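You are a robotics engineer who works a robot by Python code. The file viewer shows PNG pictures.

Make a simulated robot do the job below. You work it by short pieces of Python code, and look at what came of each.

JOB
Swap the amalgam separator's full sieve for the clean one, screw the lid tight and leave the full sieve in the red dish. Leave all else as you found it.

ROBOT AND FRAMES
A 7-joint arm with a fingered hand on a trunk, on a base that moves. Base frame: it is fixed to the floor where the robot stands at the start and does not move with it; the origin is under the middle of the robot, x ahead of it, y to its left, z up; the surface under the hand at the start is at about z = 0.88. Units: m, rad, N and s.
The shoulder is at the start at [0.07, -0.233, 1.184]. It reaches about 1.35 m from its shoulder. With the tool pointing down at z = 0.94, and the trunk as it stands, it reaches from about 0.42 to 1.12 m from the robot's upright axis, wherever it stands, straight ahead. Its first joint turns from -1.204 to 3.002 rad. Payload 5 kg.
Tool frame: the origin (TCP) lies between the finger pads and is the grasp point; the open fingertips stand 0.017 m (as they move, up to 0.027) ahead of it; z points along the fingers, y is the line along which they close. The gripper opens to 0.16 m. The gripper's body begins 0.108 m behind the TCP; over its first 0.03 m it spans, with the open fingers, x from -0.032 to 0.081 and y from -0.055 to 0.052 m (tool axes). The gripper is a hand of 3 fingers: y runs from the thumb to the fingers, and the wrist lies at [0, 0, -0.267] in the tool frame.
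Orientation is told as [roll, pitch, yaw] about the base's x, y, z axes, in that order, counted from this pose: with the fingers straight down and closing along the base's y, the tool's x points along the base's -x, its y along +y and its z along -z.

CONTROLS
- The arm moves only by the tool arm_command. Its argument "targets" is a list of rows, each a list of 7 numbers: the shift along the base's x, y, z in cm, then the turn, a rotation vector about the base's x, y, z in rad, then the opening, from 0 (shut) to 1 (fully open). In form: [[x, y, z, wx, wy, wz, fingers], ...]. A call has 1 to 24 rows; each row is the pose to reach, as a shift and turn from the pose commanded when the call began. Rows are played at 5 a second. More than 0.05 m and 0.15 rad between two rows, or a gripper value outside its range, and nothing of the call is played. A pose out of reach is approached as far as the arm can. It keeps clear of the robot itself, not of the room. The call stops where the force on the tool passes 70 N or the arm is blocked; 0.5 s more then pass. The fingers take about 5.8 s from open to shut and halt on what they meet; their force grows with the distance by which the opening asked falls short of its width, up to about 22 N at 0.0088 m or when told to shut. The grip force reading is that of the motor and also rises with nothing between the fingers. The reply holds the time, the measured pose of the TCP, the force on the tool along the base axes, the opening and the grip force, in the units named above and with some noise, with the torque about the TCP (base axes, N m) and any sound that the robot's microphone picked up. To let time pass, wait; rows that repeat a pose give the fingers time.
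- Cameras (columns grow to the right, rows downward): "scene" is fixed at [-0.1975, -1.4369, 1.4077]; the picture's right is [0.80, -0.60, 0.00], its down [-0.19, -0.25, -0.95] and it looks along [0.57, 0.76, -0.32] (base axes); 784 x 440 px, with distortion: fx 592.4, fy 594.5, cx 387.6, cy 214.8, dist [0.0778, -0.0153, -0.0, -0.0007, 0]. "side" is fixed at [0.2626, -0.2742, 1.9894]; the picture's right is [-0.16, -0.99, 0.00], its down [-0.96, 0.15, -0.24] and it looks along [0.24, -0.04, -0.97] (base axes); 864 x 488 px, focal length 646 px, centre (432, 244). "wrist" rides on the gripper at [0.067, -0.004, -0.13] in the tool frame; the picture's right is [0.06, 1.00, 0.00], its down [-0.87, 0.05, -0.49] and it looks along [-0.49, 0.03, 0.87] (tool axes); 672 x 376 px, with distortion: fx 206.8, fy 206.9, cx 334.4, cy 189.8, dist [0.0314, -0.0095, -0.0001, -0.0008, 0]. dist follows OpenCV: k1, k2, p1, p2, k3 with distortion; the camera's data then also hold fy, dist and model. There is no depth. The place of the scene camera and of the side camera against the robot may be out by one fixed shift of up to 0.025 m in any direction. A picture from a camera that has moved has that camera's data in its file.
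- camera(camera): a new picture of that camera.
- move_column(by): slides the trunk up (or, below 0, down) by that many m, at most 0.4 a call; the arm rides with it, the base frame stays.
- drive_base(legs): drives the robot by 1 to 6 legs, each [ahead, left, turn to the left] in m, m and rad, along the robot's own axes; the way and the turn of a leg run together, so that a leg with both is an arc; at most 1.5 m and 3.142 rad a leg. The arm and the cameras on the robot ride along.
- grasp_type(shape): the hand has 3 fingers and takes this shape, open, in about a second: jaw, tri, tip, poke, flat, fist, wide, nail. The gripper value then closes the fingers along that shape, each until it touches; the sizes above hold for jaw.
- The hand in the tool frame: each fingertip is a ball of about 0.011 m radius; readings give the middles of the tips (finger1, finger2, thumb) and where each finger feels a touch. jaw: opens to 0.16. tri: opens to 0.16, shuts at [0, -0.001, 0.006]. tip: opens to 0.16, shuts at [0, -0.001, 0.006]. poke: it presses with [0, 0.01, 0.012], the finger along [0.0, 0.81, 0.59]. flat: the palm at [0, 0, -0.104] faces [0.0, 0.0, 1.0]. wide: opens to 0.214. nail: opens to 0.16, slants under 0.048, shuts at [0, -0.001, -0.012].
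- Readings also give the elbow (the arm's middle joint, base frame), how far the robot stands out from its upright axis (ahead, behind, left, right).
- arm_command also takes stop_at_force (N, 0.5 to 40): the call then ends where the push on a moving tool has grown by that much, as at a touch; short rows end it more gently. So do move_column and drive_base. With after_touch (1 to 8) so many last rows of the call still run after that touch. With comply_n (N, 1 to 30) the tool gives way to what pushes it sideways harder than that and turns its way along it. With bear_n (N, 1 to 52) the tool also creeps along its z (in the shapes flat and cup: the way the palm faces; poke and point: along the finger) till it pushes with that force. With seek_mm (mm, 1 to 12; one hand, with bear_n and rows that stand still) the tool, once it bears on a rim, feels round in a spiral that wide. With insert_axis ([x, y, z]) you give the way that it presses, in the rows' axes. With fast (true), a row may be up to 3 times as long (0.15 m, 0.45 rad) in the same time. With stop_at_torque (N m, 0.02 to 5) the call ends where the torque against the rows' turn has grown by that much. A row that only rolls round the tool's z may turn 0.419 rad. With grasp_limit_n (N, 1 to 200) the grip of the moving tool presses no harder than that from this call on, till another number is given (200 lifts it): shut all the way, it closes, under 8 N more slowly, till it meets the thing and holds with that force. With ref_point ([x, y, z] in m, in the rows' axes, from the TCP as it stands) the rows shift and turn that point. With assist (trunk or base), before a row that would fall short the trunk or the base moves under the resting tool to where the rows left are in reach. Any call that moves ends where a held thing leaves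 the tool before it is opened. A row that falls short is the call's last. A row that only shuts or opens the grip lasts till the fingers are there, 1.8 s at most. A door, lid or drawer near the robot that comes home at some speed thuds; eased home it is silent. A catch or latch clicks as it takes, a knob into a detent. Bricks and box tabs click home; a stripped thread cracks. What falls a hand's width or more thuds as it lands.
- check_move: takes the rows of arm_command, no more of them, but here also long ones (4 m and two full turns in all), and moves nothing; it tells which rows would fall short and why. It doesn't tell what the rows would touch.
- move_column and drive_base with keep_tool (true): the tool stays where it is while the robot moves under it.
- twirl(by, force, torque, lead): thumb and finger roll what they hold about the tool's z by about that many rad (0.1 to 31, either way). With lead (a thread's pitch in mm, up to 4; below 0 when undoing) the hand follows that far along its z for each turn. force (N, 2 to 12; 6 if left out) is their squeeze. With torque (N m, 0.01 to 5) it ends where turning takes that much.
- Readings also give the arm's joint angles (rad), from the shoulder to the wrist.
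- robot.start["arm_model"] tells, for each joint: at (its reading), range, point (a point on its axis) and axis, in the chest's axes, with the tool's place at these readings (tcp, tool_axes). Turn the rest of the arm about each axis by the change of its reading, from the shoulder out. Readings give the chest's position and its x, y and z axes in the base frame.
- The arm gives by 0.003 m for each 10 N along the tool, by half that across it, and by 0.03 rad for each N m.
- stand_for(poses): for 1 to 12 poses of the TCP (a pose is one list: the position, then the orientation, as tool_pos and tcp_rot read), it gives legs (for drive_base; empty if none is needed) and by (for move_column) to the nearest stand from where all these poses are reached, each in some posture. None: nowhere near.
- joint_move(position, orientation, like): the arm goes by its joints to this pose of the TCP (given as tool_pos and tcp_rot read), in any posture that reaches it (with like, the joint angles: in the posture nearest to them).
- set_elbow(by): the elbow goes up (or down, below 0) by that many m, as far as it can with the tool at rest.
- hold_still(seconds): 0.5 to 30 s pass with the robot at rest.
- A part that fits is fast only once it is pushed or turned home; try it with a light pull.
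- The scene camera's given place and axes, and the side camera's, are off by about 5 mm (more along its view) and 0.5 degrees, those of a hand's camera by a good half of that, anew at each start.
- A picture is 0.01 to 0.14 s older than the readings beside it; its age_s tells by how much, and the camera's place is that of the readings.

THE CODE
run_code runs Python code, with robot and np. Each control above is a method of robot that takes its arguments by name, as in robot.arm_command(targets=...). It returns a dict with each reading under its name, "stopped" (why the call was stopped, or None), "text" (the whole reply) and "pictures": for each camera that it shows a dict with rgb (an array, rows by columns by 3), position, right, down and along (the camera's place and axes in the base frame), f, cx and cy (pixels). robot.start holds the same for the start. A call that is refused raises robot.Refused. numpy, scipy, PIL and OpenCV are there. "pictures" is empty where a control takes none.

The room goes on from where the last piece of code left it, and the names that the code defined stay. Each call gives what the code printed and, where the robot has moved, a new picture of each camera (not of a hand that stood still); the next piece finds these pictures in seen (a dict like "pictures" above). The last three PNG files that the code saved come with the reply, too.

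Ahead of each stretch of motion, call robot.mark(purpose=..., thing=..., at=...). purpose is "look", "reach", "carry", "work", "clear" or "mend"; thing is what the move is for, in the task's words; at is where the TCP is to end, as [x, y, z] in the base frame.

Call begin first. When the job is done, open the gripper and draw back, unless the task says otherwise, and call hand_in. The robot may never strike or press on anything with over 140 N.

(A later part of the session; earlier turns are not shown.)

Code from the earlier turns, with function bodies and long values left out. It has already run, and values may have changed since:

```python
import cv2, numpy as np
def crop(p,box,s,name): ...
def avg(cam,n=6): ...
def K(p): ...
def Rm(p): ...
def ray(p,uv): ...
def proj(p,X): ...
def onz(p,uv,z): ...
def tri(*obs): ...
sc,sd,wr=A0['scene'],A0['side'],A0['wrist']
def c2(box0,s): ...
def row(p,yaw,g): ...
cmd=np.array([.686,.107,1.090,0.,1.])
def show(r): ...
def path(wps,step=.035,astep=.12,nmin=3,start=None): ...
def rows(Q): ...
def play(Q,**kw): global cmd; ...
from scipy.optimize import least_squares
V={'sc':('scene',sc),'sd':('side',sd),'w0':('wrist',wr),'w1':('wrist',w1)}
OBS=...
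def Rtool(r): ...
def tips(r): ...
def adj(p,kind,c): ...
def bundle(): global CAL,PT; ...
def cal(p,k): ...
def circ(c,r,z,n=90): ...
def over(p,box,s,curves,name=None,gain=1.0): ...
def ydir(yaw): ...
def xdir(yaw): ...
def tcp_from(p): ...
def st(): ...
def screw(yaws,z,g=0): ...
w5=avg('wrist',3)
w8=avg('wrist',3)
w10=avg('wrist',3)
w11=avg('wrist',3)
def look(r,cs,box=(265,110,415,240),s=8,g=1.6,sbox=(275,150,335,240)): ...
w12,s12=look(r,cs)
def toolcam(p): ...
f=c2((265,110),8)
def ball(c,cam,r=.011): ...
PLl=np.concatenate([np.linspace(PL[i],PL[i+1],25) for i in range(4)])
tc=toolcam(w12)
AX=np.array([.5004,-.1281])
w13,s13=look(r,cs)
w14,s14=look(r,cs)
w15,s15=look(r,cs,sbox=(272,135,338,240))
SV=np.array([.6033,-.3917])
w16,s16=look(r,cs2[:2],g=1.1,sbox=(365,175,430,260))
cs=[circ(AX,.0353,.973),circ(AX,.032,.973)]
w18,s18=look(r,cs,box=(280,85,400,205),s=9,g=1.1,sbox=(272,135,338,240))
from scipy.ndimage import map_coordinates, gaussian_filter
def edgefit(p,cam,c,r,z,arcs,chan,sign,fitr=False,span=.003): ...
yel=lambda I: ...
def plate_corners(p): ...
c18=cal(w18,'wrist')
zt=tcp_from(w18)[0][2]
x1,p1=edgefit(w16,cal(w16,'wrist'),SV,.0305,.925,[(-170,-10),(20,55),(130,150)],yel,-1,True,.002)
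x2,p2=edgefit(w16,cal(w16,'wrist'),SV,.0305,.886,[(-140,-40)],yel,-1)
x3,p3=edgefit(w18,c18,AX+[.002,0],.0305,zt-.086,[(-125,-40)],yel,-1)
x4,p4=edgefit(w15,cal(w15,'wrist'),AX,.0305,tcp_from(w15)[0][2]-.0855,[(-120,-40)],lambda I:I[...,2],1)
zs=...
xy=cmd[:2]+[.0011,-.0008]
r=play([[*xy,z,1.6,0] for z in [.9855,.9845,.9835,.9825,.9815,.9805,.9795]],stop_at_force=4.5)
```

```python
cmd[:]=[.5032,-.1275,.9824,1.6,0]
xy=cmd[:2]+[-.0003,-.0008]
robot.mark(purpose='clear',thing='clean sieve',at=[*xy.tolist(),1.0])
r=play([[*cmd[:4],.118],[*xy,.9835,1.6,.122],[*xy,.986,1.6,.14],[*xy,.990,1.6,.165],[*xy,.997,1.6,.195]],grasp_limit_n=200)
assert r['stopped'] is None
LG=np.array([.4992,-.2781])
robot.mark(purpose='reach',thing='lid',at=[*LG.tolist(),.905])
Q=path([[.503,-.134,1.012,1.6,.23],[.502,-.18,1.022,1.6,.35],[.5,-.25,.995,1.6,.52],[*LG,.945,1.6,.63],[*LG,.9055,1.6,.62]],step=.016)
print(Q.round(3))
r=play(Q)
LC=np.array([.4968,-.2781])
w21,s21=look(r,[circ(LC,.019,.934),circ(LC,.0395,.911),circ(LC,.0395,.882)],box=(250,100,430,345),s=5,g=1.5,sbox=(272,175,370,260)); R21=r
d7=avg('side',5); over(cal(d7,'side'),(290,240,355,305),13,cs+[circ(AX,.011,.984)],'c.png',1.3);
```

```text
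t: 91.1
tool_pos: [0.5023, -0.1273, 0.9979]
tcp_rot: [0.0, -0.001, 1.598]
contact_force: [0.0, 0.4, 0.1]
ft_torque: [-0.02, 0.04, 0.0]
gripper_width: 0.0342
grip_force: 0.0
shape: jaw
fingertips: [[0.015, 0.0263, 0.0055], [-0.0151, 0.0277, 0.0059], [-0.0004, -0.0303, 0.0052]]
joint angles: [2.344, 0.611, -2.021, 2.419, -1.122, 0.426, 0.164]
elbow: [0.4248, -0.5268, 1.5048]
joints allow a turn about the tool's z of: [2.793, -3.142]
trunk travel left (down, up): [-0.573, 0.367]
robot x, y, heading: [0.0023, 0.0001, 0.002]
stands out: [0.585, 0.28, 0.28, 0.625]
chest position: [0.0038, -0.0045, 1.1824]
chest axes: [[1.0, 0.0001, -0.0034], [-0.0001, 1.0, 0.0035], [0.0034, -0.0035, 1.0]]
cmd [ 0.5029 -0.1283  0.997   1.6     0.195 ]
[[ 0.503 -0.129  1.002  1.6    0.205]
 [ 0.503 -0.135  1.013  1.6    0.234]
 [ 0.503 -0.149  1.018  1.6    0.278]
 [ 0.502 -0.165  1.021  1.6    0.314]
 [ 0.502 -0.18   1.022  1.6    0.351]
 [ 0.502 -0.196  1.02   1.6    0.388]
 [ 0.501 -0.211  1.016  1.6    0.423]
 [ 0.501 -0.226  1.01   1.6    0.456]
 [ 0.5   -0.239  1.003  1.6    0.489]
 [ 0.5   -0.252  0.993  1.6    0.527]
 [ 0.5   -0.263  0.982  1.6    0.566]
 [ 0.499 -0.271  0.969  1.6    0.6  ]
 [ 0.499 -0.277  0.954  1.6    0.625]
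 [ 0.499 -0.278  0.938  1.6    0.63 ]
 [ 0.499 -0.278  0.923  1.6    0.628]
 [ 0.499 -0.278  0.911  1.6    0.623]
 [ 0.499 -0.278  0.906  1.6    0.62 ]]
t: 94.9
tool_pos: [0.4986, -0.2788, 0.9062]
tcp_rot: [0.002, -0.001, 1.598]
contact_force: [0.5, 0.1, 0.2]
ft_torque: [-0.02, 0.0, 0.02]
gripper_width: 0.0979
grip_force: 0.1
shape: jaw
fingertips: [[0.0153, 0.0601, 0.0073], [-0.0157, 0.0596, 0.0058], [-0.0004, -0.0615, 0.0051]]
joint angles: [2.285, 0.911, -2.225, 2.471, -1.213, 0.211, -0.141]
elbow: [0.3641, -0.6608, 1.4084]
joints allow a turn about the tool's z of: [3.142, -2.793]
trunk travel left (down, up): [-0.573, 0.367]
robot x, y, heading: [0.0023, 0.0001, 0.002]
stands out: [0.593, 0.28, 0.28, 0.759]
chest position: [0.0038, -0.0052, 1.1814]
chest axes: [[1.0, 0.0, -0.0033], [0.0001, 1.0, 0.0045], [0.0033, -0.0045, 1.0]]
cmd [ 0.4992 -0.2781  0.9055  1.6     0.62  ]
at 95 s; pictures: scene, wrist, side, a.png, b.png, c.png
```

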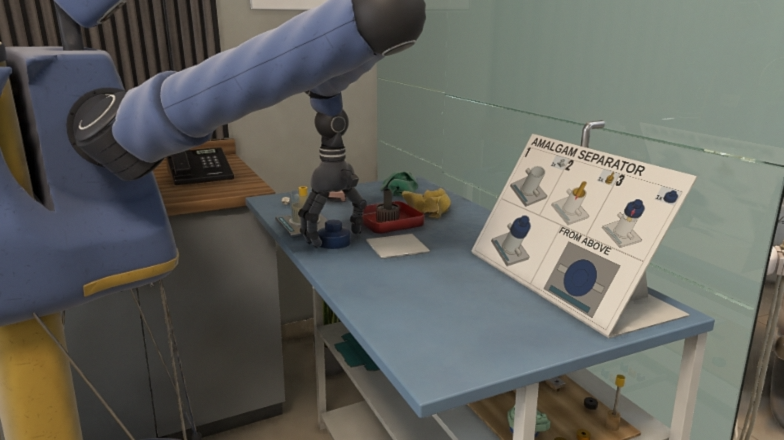

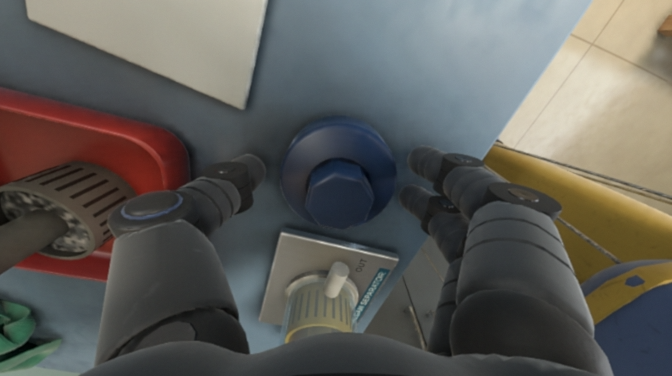

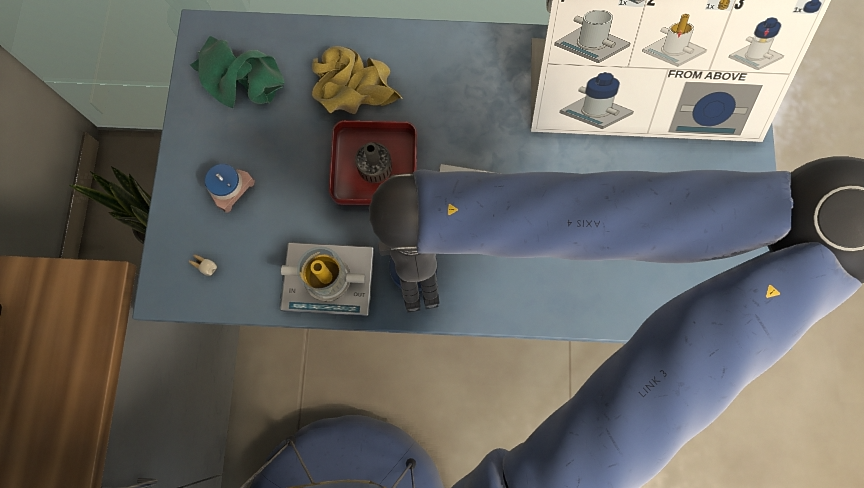

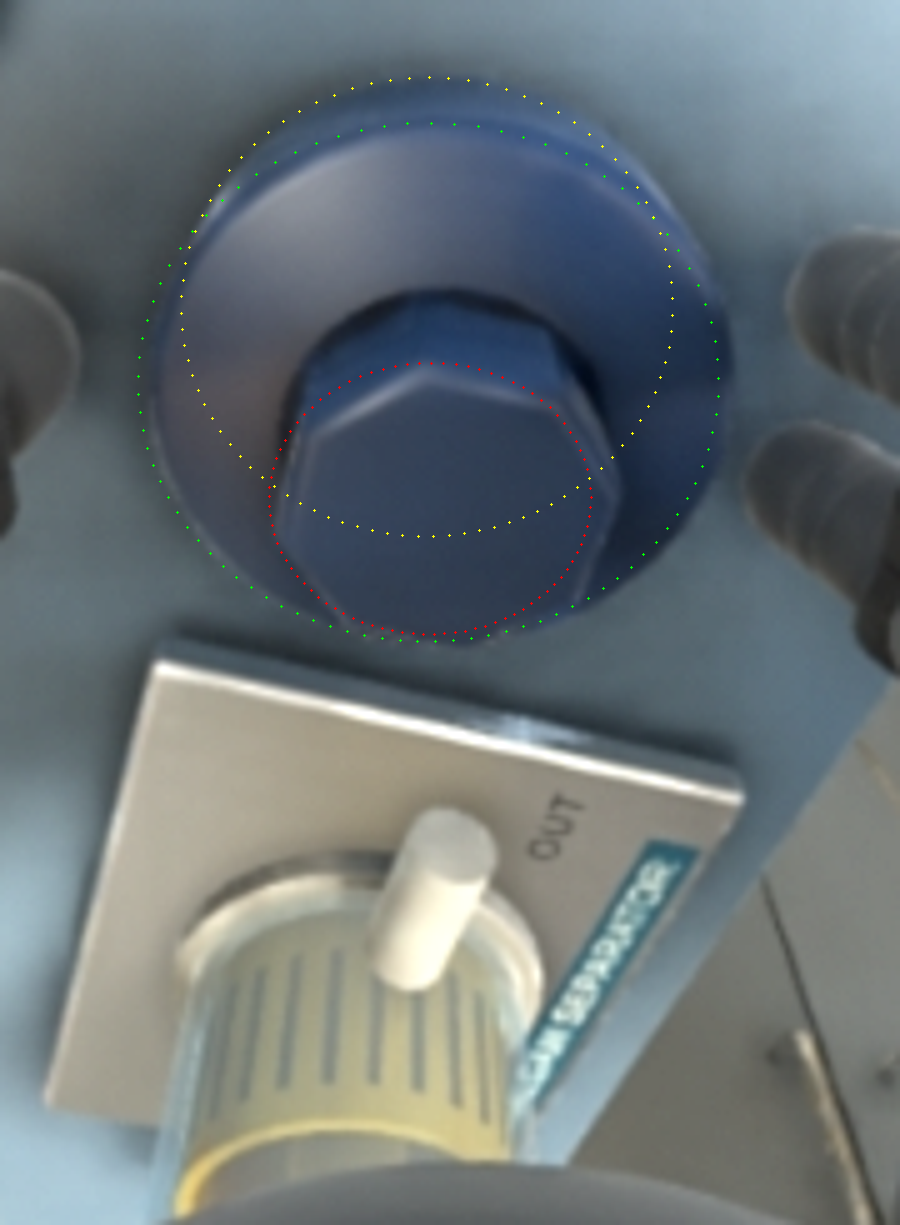

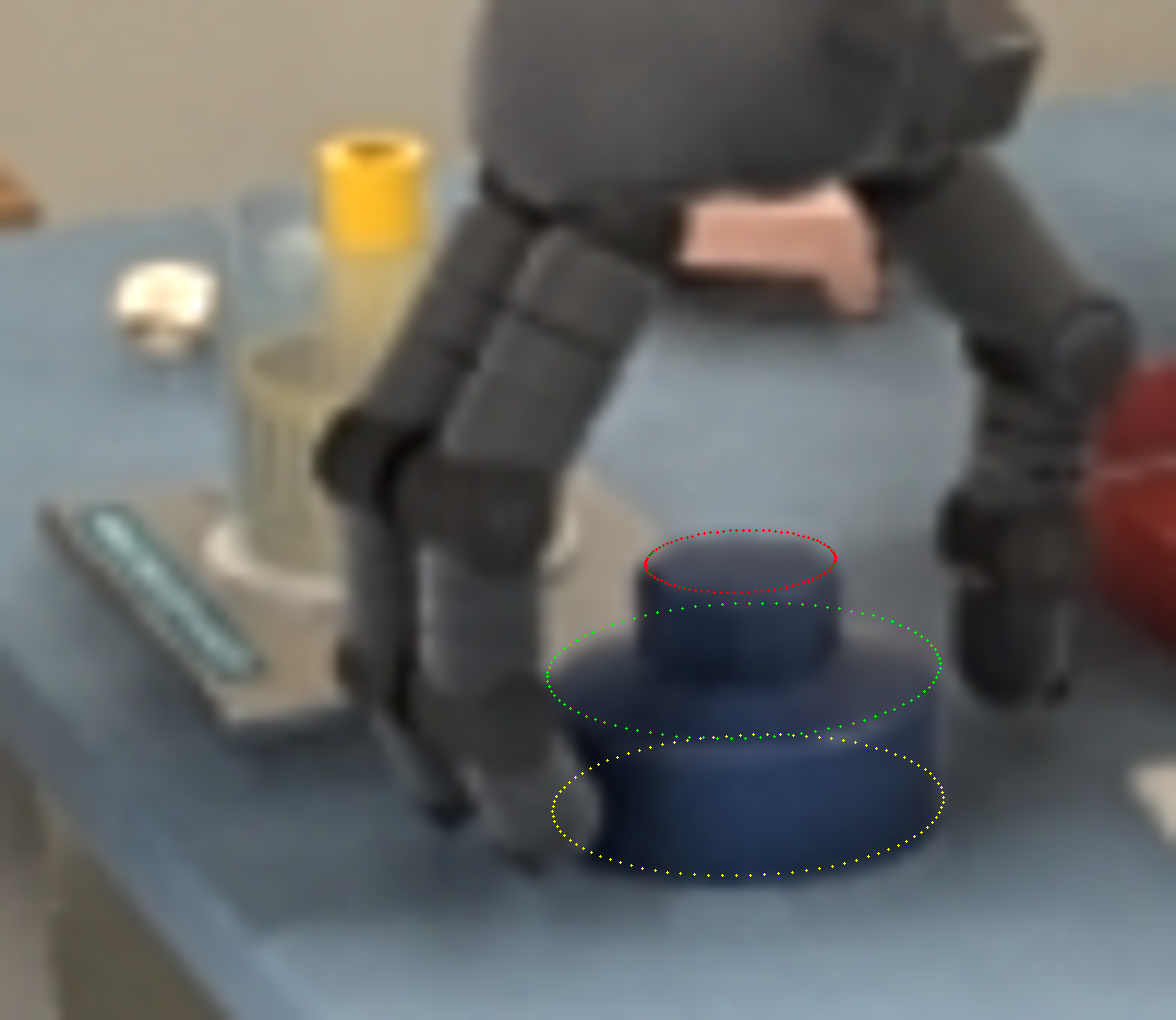

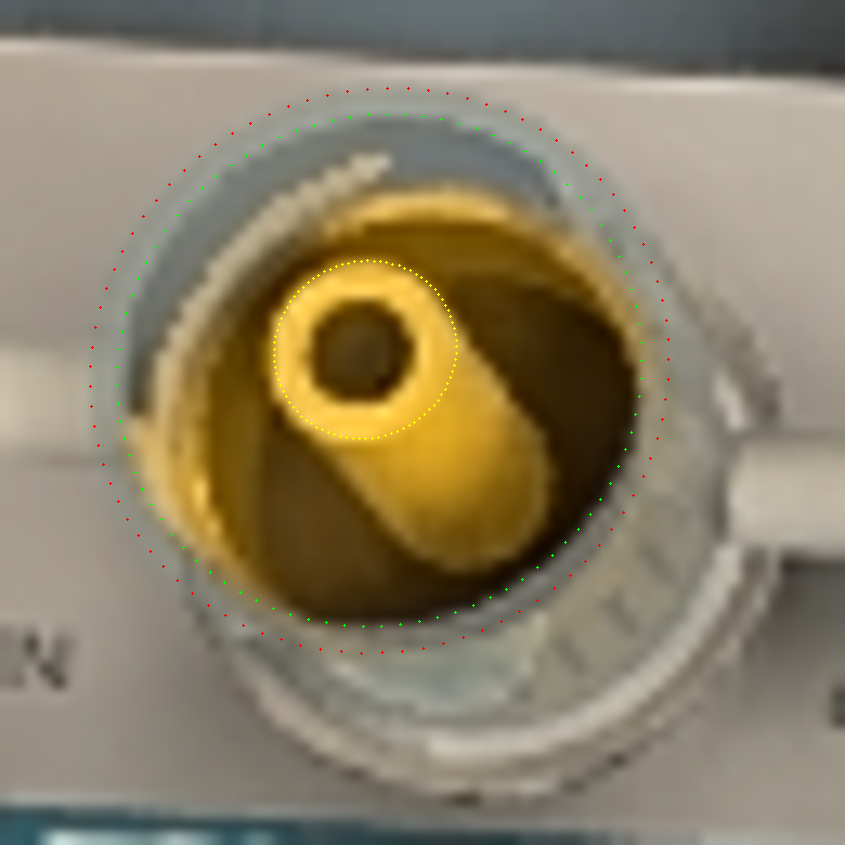

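```python
LG=cmd[:2]+[0,.0008]
robot.mark(purpose='reach',thing='lid',at=[*LG.tolist(),.905])
r=play([[*LG,.905,1.6,.58],[*LG,.905,1.6,0]])
assert r['stopped'] is None and r['grip_force']>18 and .068<r['gripper_width']<.077
w22=avg('wrist',3)
AXc=np.array([.5002,-.1284]); C0=.002; Y1=3.4
xy=AXc-C0*ydir(Y1)
robot.mark(purpose='carry',thing='lid',at=[*xy.tolist(),.991])
Q=path([[*LG,.935,1.62,0],[.5,-.262,1.0,2.0,0],[.5,-.2,1.036,2.7,0],[.5,-.14,1.034,3.25,0],[*xy,1.018,Y1,0],[*xy,1.003,Y1,0]],step=.02,astep=.13)
print(Q.round(3))
r=play(Q)
w23,s23=look(r,cs,box=(240,30,440,240),s=5,g=1.3,sbox=(272,135,338,240)); R23=r
```

```text
t: 97.1
tool_pos: [0.4983, -0.2769, 0.9057]
tcp_rot: [0.002, -0.001, 1.598]
contact_force: [0.6, 0.3, -1.0]
ft_torque: [0.01, 0.01, -0.02]
gripper_width: 0.0724
grip_force: 21.9
shape: jaw
fingertips: [[0.0146, 0.0455, 0.0058], [-0.0147, 0.0463, 0.0061], [0.0, -0.0492, 0.0048]]
touch: [[0.0111, 0.0389, 0.0063], [-0.0115, 0.0384, 0.0056], [0.0006, -0.039, 0.0051]]
joint angles: [2.283, 0.908, -2.224, 2.471, -1.211, 0.209, -0.136]
elbow: [0.3638, -0.6556, 1.4055]
joints allow a turn about the tool's z of: [3.142, -2.793]
trunk travel left (down, up): [-0.573, 0.367]
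robot x, y, heading: [0.0023, 0.0001, 0.002]
stands out: [0.59, 0.28, 0.28, 0.758]
chest position: [0.0038, -0.0052, 1.1814]
chest axes: [[1.0, 0.0, -0.0033], [0.0, 1.0, 0.0046], [0.0033, -0.0046, 1.0]]
cmd [ 0.4992 -0.2773  0.905   1.6     0.    ]
[[ 0.499 -0.277  0.912  1.601  0.   ]
 [ 0.499 -0.277  0.926  1.611  0.   ]
 [ 0.499 -0.277  0.946  1.645  0.   ]
 [ 0.5   -0.274  0.965  1.732  0.   ]
 [ 0.5   -0.269  0.984  1.854  0.   ]
 [ 0.5   -0.263  0.998  1.981  0.   ]
 [ 0.5   -0.255  1.009  2.108  0.   ]
 [ 0.5   -0.245  1.018  2.235  0.   ]
 [ 0.5   -0.234  1.026  2.362  0.   ]
 [ 0.5   -0.221  1.032  2.489  0.   ]
 [ 0.5   -0.208  1.035  2.616  0.   ]
 [ 0.5   -0.196  1.036  2.743  0.   ]
 [ 0.5   -0.182  1.036  2.87   0.   ]
 [ 0.5   -0.167  1.036  2.997  0.   ]
 [ 0.5   -0.153  1.035  3.124  0.   ]
 [ 0.5   -0.14   1.034  3.251  0.   ]
 [ 0.5   -0.128  1.024  3.378  0.   ]
 [ 0.5   -0.126  1.01   3.4    0.   ]
 [ 0.5   -0.126  1.003  3.4    0.   ]]
t: 101.5
tool_pos: [0.4987, -0.1262, 1.0046]
tcp_rot: [-0.003, 0.001, -2.888]
contact_force: [-0.7, -0.9, -1.4]
ft_torque: [0.0, 0.03, -0.02]
gripper_width: 0.0719
grip_force: 22.1
shape: jaw
fingertips: [[0.0146, 0.0455, 0.0058], [-0.0147, 0.0463, 0.0061], [0.0, -0.0492, 0.0048]]
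touch: [[0.0111, 0.0393, 0.0063], [-0.0127, 0.0391, 0.0061], [0.0009, -0.04, 0.0058]]
joint angles: [2.363, 0.609, -2.026, 2.426, -1.108, 0.436, -1.623]
elbow: [0.4183, -0.5268, 1.5109]
joints allow a turn about the tool's z of: [4.538, -1.222]
trunk travel left (down, up): [-0.573, 0.367]
robot x, y, heading: [0.0023, 0.0001, 0.002]
stands out: [0.587, 0.28, 0.28, 0.625]
chest position: [0.003, -0.0037, 1.1827]
chest axes: [[1.0, 0.0001, -0.0034], [-0.0001, 1.0, 0.0036], [0.0034, -0.0036, 1.0]]
cmd [ 0.4997 -0.1265  1.003   3.4     0.    ]
at 102 s; pictures: scene, wrist, side, a.png, b.png
```

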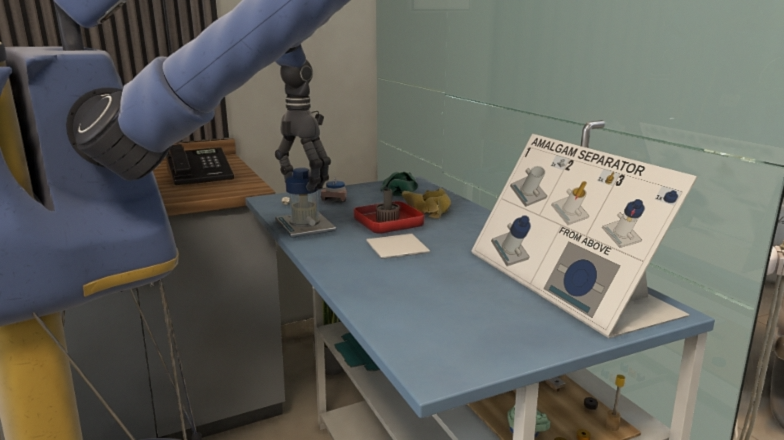

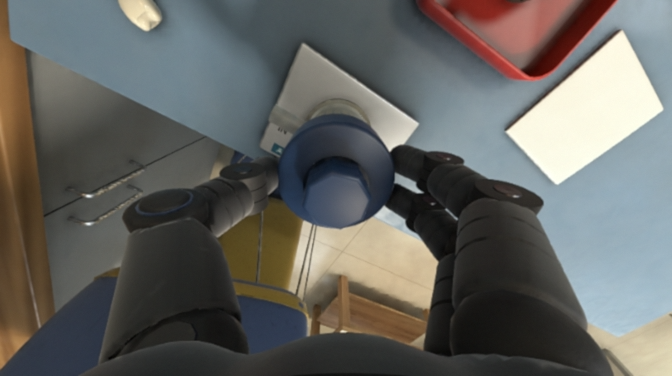

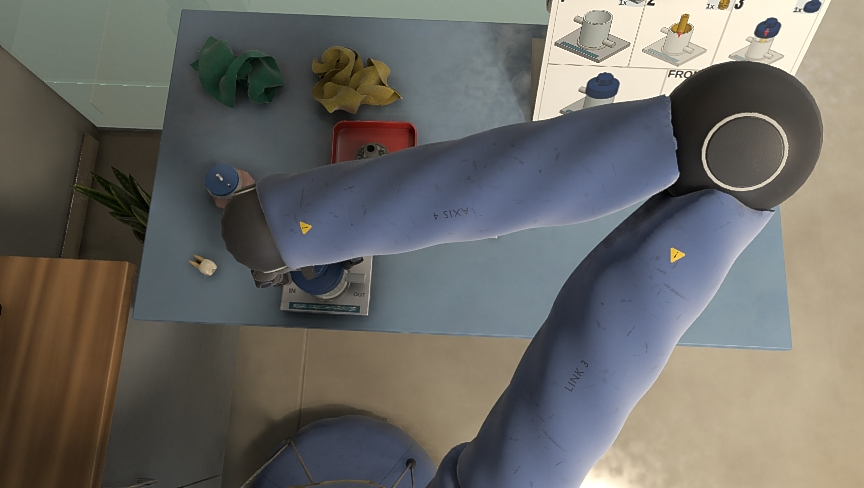

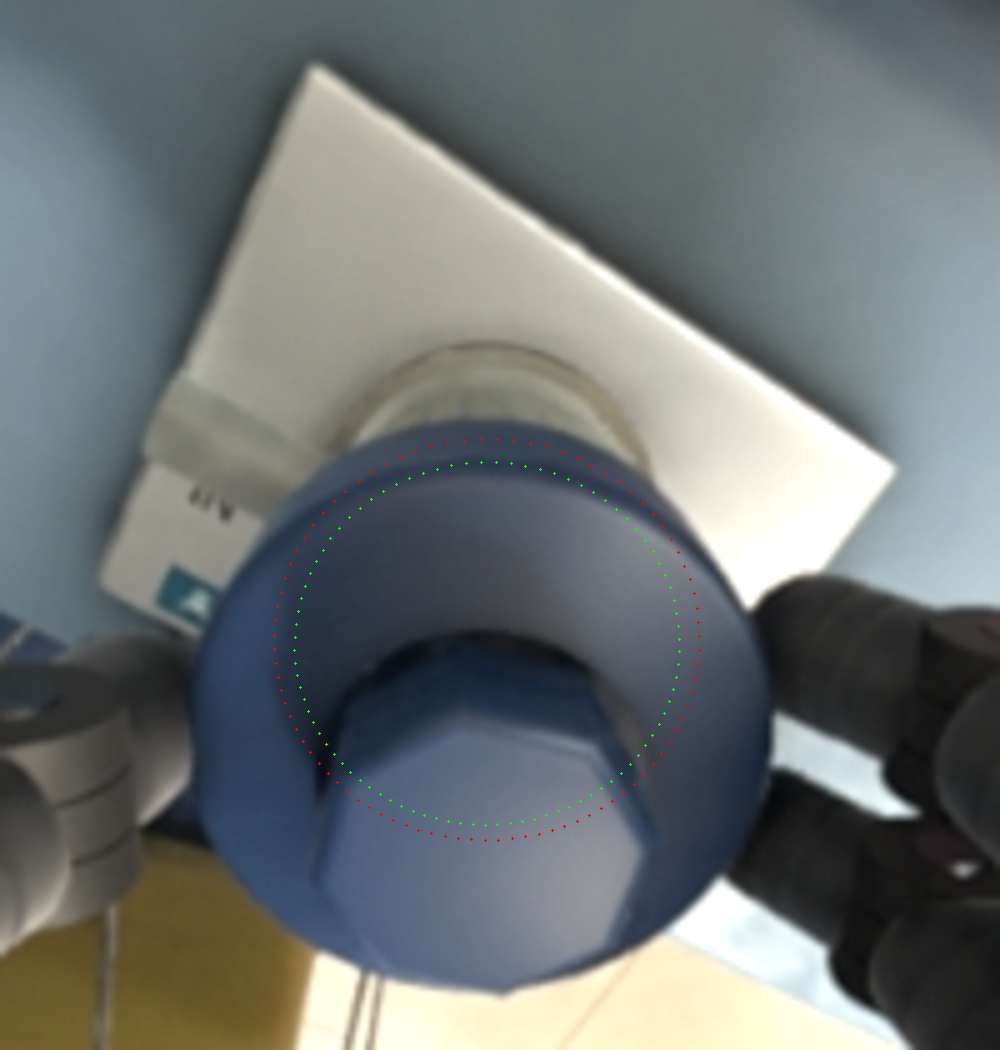

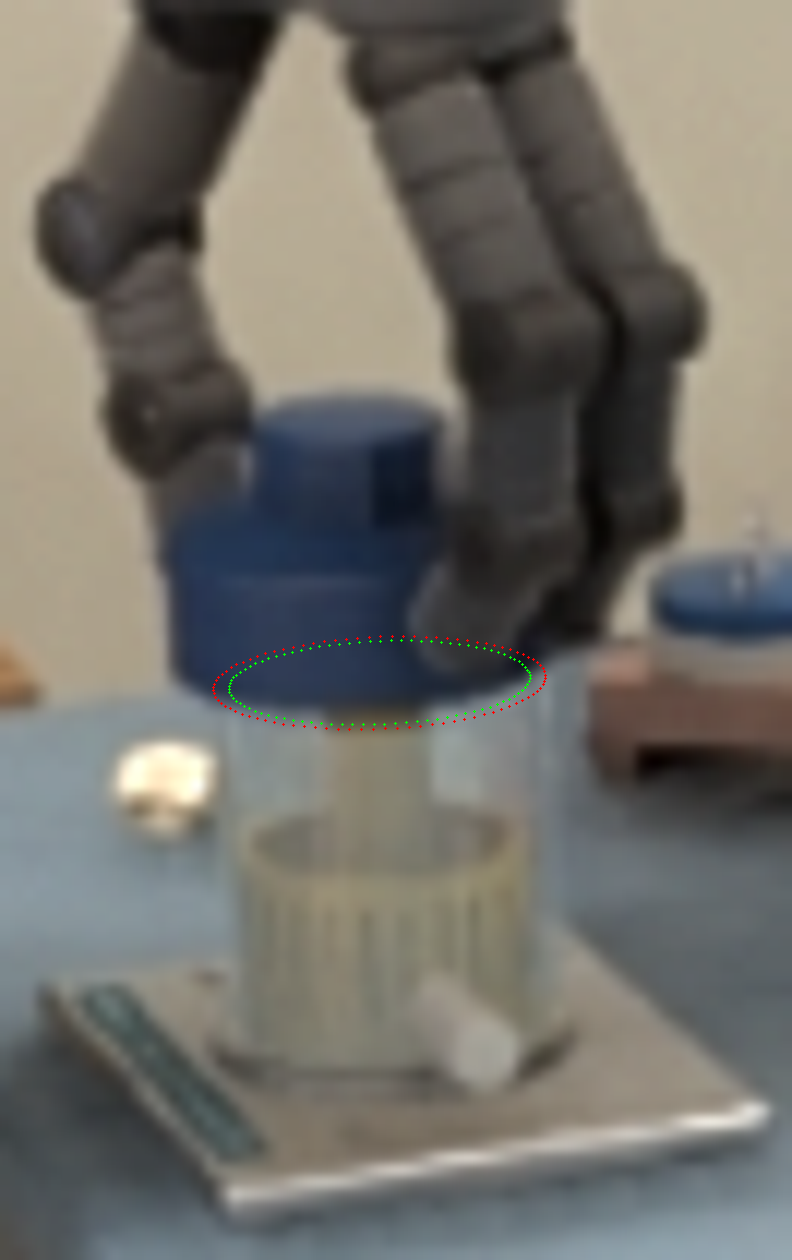

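```python
q=c2((240,30),5); c23=cal(w23,'wrist'); t23,Rt=tcp_from(w23); print(t23)
d=[onz(c23,q(*uv),PT[n][2])[:2]-PT[n][:2] for n,uv in [('pFL',(312,61)),('pFR',(899,468)),('pNL',(98,583))]]; print(np.round(d,4)); dm=np.mean(d,0)
red=lambda I:np.log(I[...,0]+20)
for n,w_ in dict(w5=w5,w8=w8,w10=w10,w11=w11,w22=w22,w23=w23).items():
    xb,pb=edgefit(w_,tc,[0,.001],.0395,.0235,[(-55,55)],red,1,False,.004)
    xt,pt=edgefit(w_,tc,[0,.001],.0395,-.005,[(115,150),(210,255)],red,1,False,.004)
    print(n,'bottom',xb[:2].round(4),'top',xt[:2].round(4))
over(tc,(265,100,415,240),7,[pb,pt,circ(xb,.0395,.0235),circ(xb,.0395,-.005),circ(xb,.0195,-.028)],'a.png',1.5)
print('lid bottom centre',(t23+Rt@np.r_[xb[:2],.0235])[:2]-dm,'AX',AX)
d8=avg('side',5)
over(cal(d8,'side'),(280,240,365,310),12,[circ(AX,.0395,.980),circ(AX,.0395,1.009)],'b.png',1.4)
over(cal(s23,'scene'),(278,160,328,205),20,[circ(AX,.0395,.980),circ(AX,.0395,1.009),circ(AX,.0195,1.032)],'c.png',1.6);
```

```text
[ 0.49995369 -0.1278796   1.00465472]
[[ 0.0011  0.0005]
 [ 0.     -0.0014]
 [-0.0002 -0.    ]]
w5 bottom [0.0014 0.0005] top [0.0003 0.0007]
w8 bottom [ 0.0016 -0.0001] top [0.0007 0.0008]
w10 bottom [0.0006 0.0003] top [0.    0.001]
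w11 bottom [0.0011 0.0006] top [-0.     0.001]
w22 bottom [-0.     -0.0013] top [ 0.0002 -0.0008]
w23 bottom [ 0.0003 -0.0008] top [-0.0001 -0.0014]
lid bottom centre [ 0.49972452 -0.1266513 ] AX [ 0.5004 -0.1281]
at 102 s; pictures: a.png, b.png, c.png
```

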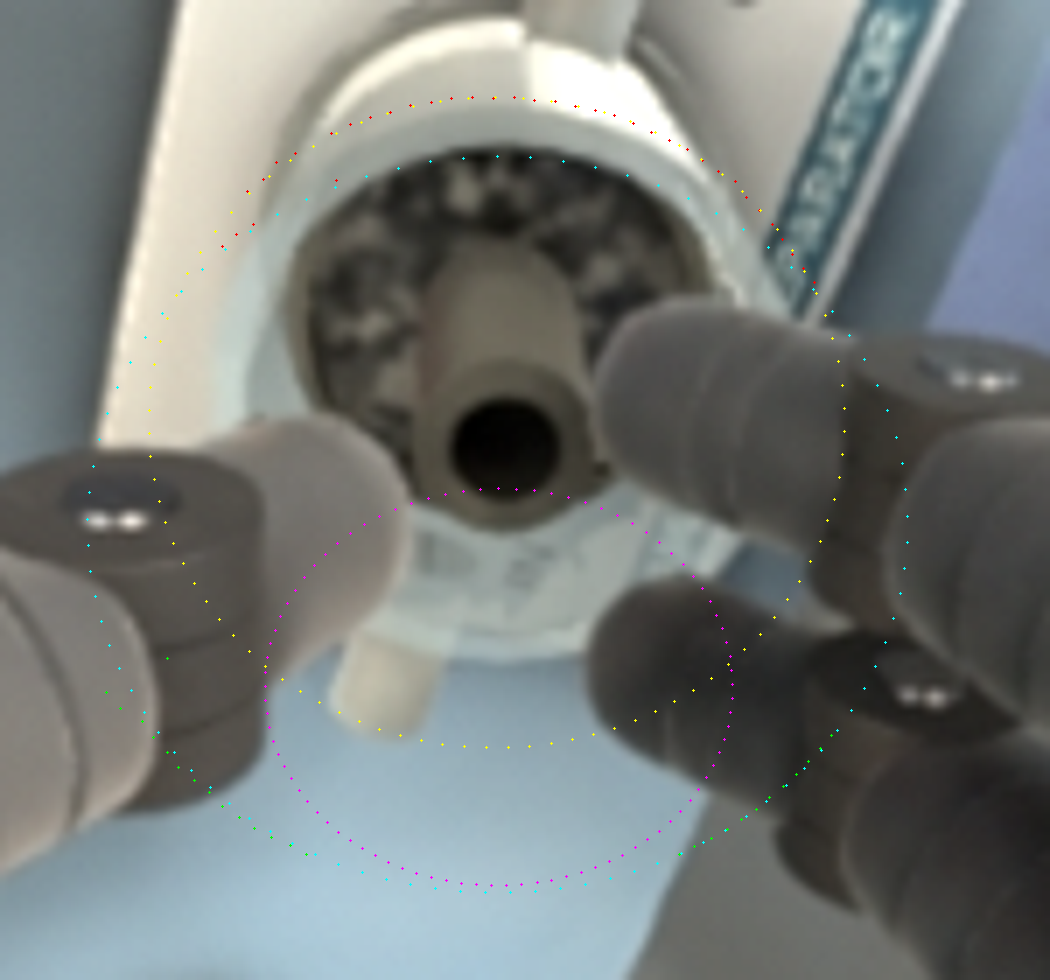

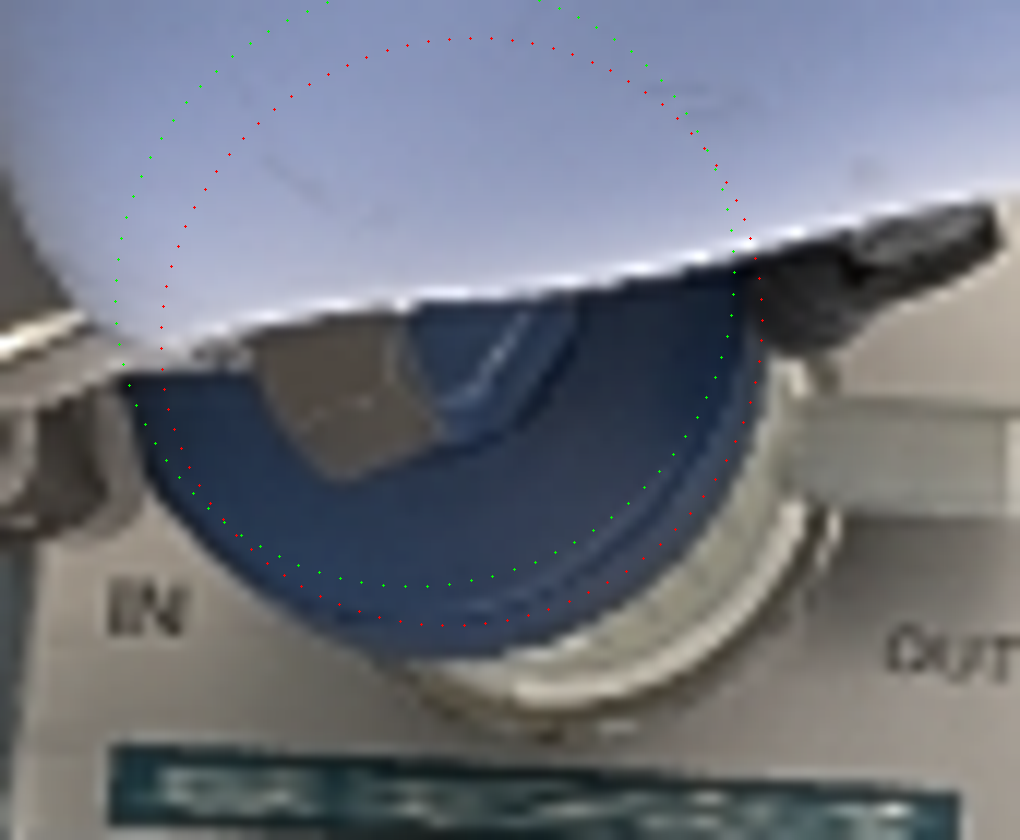

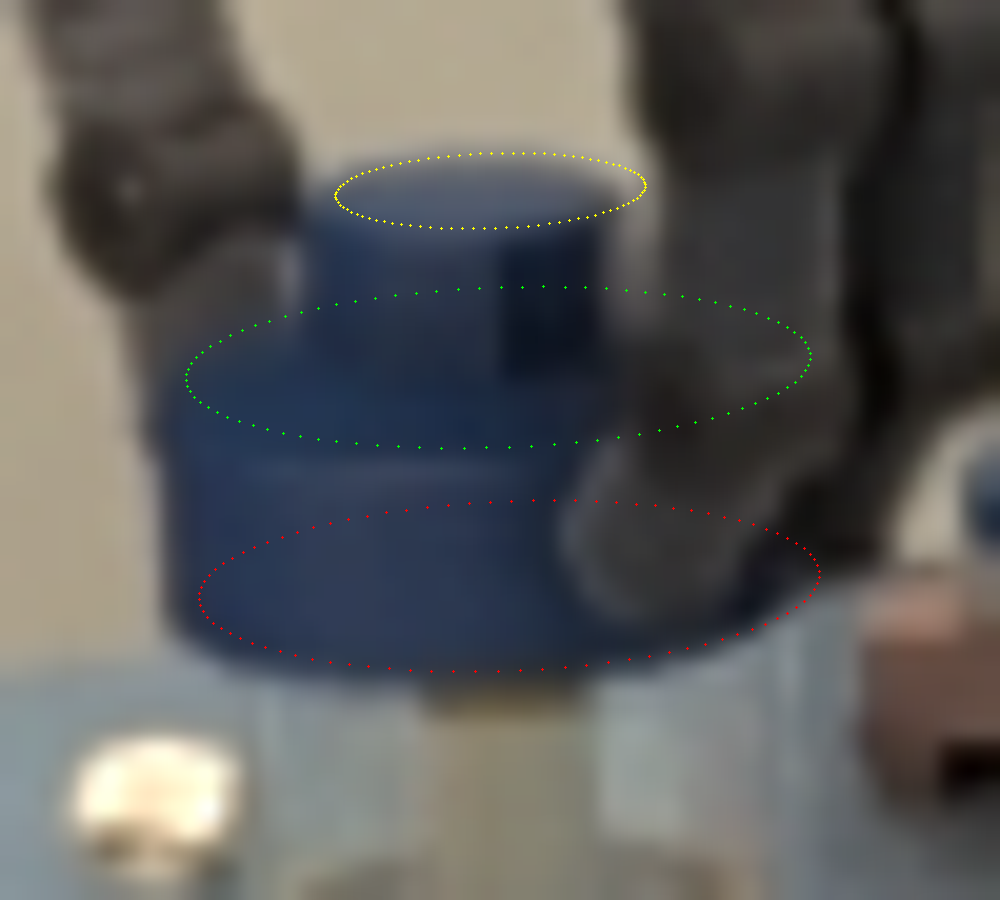

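```python
for n in ['w5','w8','w9','w4','w3']:
    w_=V[n][1]; c_=cal(w_,'wrist'); t_,R_=tcp_from(w_)
    dm_=np.mean([onz(c_,OBS[k][n],PT[k][2])[:2]-PT[k][:2] for k in ['pNR','pFR','pNL','pFL'] if n in OBS[k]],0)
    xb_,_=edgefit(w_,tc,[0,.001],.0395,.0235,[(-55,55)],red,1,False,.004)
    print(n,((t_+R_@np.r_[xb_[:2],.0235])[:2]-dm_).round(4),dm_.round(4))
x0_,p0_=edgefit(sd,cal(sd,'side'),AX,.0395,.959,[(150,250)],red,1,False,.006); print('side start',x0_)
x1_,p1_=edgefit(d8,cal(d8,'side'),AX+[-.003,0],.0395,.980,[(150,250)],red,1,False,.006); print('side now',x1_)
over(cal(sd,'side'),(280,235,365,310),12,[circ(AX,.0395,.959),circ(AX,.0395,.988),p0_],'a.png',1.4)
over(cal(sc,'scene'),(278,168,328,213),20,[circ(AX,.0395,.959),circ(AX,.0395,.988),circ(AX,.0195,1.012)],'b.png',1.6)
over(cal(d8,'side'),(270,230,385,325),10,[PLl,p1_],'c.png',1.4);
```

```text
w5 [ 0.5015 -0.1292] [0.0012 0.0007]
w8 [ 0.5013 -0.1297] [-0.0001  0.0004]
w9 [ 0.5014 -0.1276] [-0.001  -0.0007]
w4 [ 0.4997 -0.1278] [-0.0002 -0.0001]
w3 [ 0.4994 -0.1282] [-0.0001 -0.    ]
side start [ 0.49905013 -0.12920649  0.0395    ]
side now [ 0.49580206 -0.1277281   0.0395    ]
at 102 s; pictures: a.png, b.png, c.png
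```

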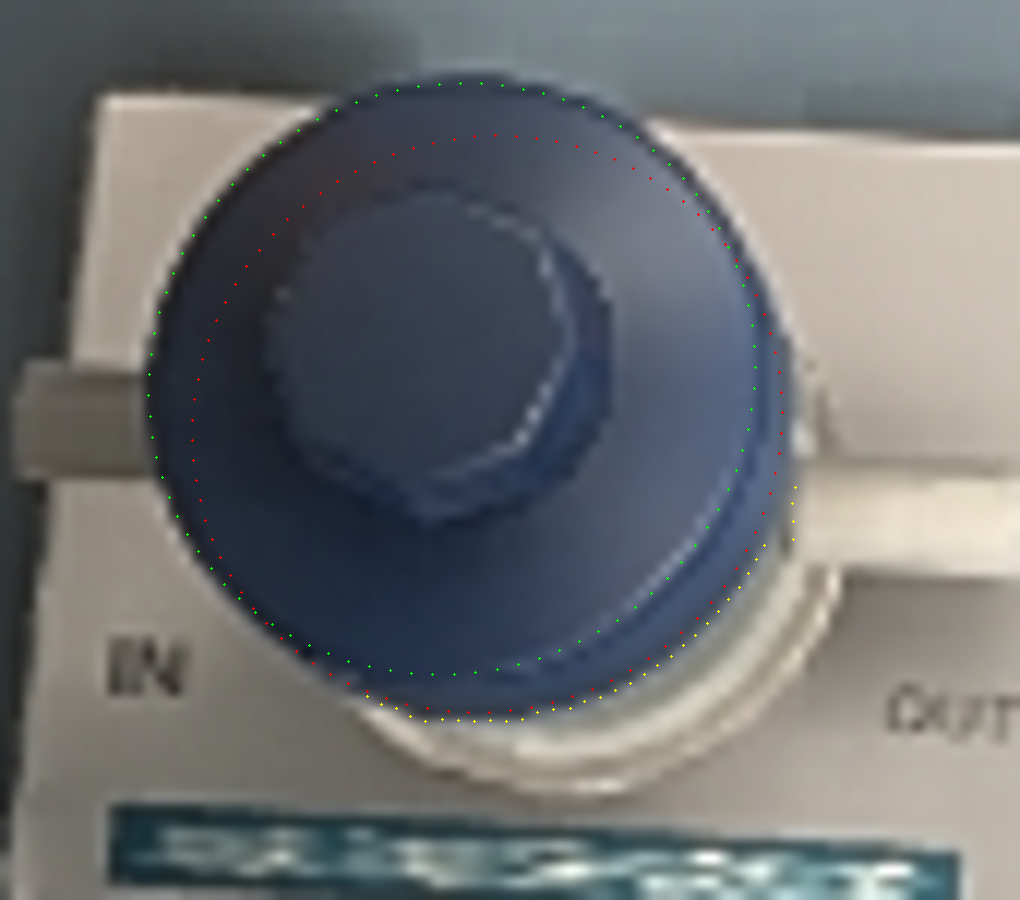

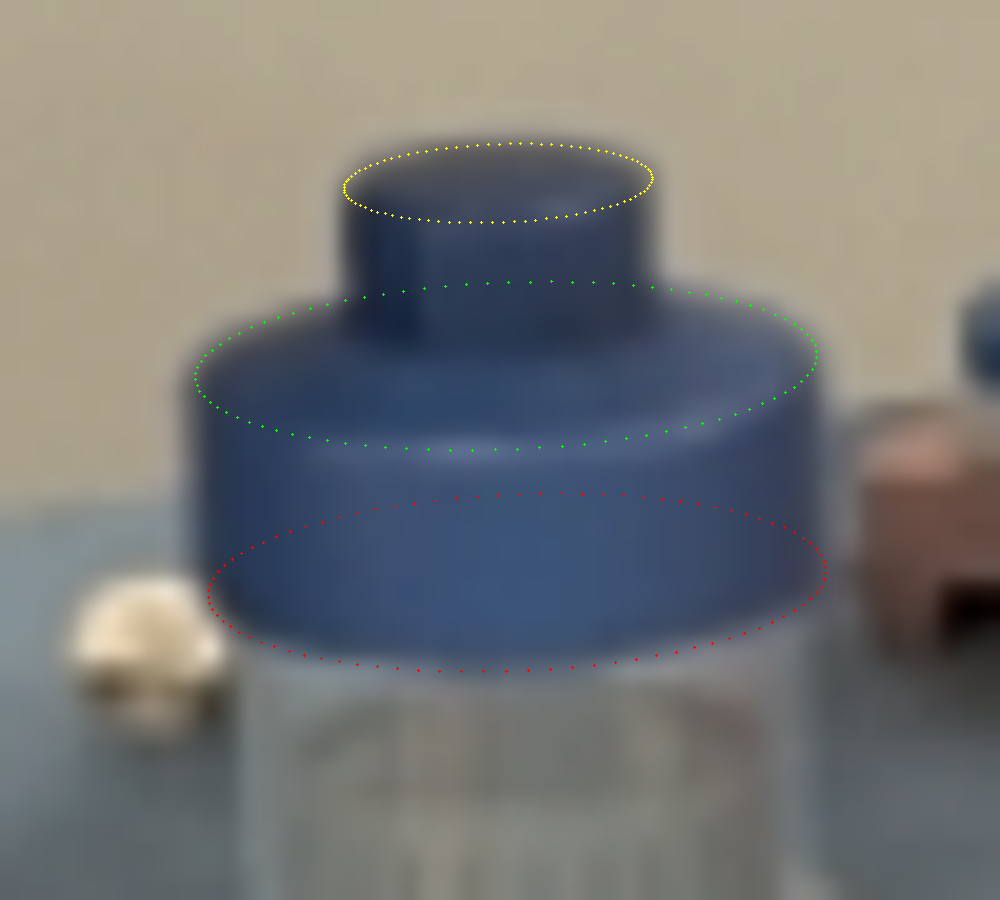

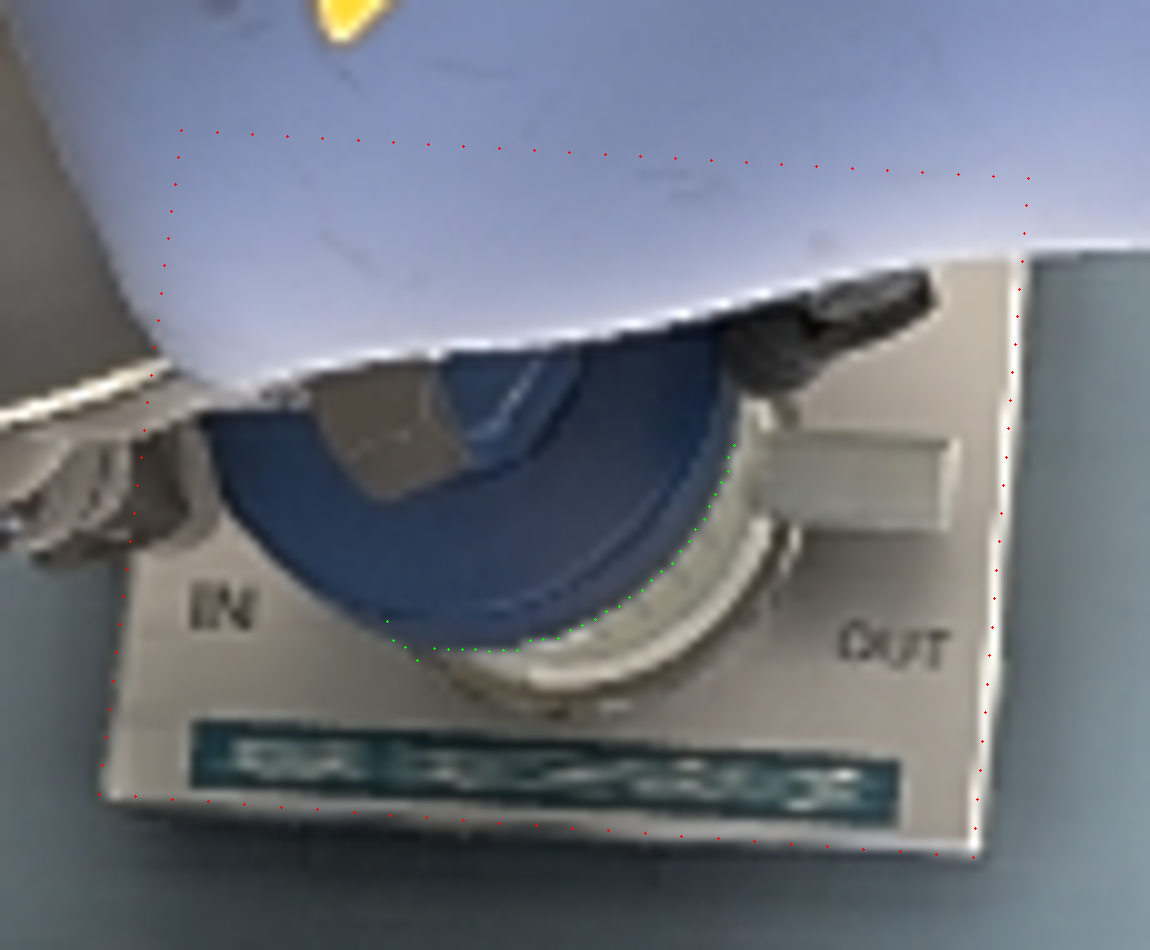

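```python
xy=cmd[:2]+[.0028,-.0017]
robot.mark(purpose='carry',thing='lid',at=[*xy.tolist(),.992])
r=play([[*(cmd[:2]*.4+xy*.6),1.002,Y1,0],[*xy,1.0005,Y1,0],[*xy,.999,Y1,0]],stop_at_force=3)
def lidoff(r,dz=.0246):
    d_=avg('side',5); z=r['tool_pos'][2]-dz
    x_,p_=edgefit(d_,cal(d_,'side'),AX+[-.001,-.001],.0395,z,[(150,250)],red,1,False,.004); print('side offset mm',((x_-x0_)[:2]*1000).round(1))
    s_=avg('scene',5)
    over(cal(d_,'side'),(280,240,365,310),12,[circ(AX,.0403,z),p_],'a.png',1.4)
    over(cal(s_,'scene'),(278,163,328,208),20,[circ(AX,.0403,z),circ(AX,.0403,z+.029),circ(AX,.0198,z+.053)],'b.png',1.6)
lidoff(r)
```

```text
t: 102.4
tool_pos: [0.5026, -0.1284, 1.0007]
tcp_rot: [-0.004, 0.0, -2.888]
contact_force: [-0.3, 1.0, -0.2]
ft_torque: [-0.02, 0.0, -0.02]
gripper_width: 0.0719
grip_force: 22.2
shape: jaw
fingertips: [[0.0146, 0.0455, 0.0058], [-0.0147, 0.0463, 0.0061], [0.0, -0.0492, 0.0048]]
touch: [[0.0113, 0.0391, 0.0061], [-0.0119, 0.0392, 0.0054], [0.0019, -0.0398, 0.005]]
joint angles: [2.358, 0.611, -2.032, 2.421, -1.11, 0.431, -1.634]
elbow: [0.4205, -0.5252, 1.5127]
joints allow a turn about the tool's z of: [4.538, -1.222]
trunk travel left (down, up): [-0.573, 0.367]
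robot x, y, heading: [0.0023, 0.0001, 0.002]
stands out: [0.59, 0.28, 0.28, 0.626]
chest position: [0.0032, -0.0038, 1.1827]
chest axes: [[1.0, 0.0, -0.0035], [0.0, 1.0, 0.0036], [0.0035, -0.0036, 1.0]]
cmd [ 0.5025 -0.1282  0.999   3.4     0.    ]
side offset mm [ 0.5 -0.1]
at 102 s; pictures: scene, wrist, side, a.png, b.png
```

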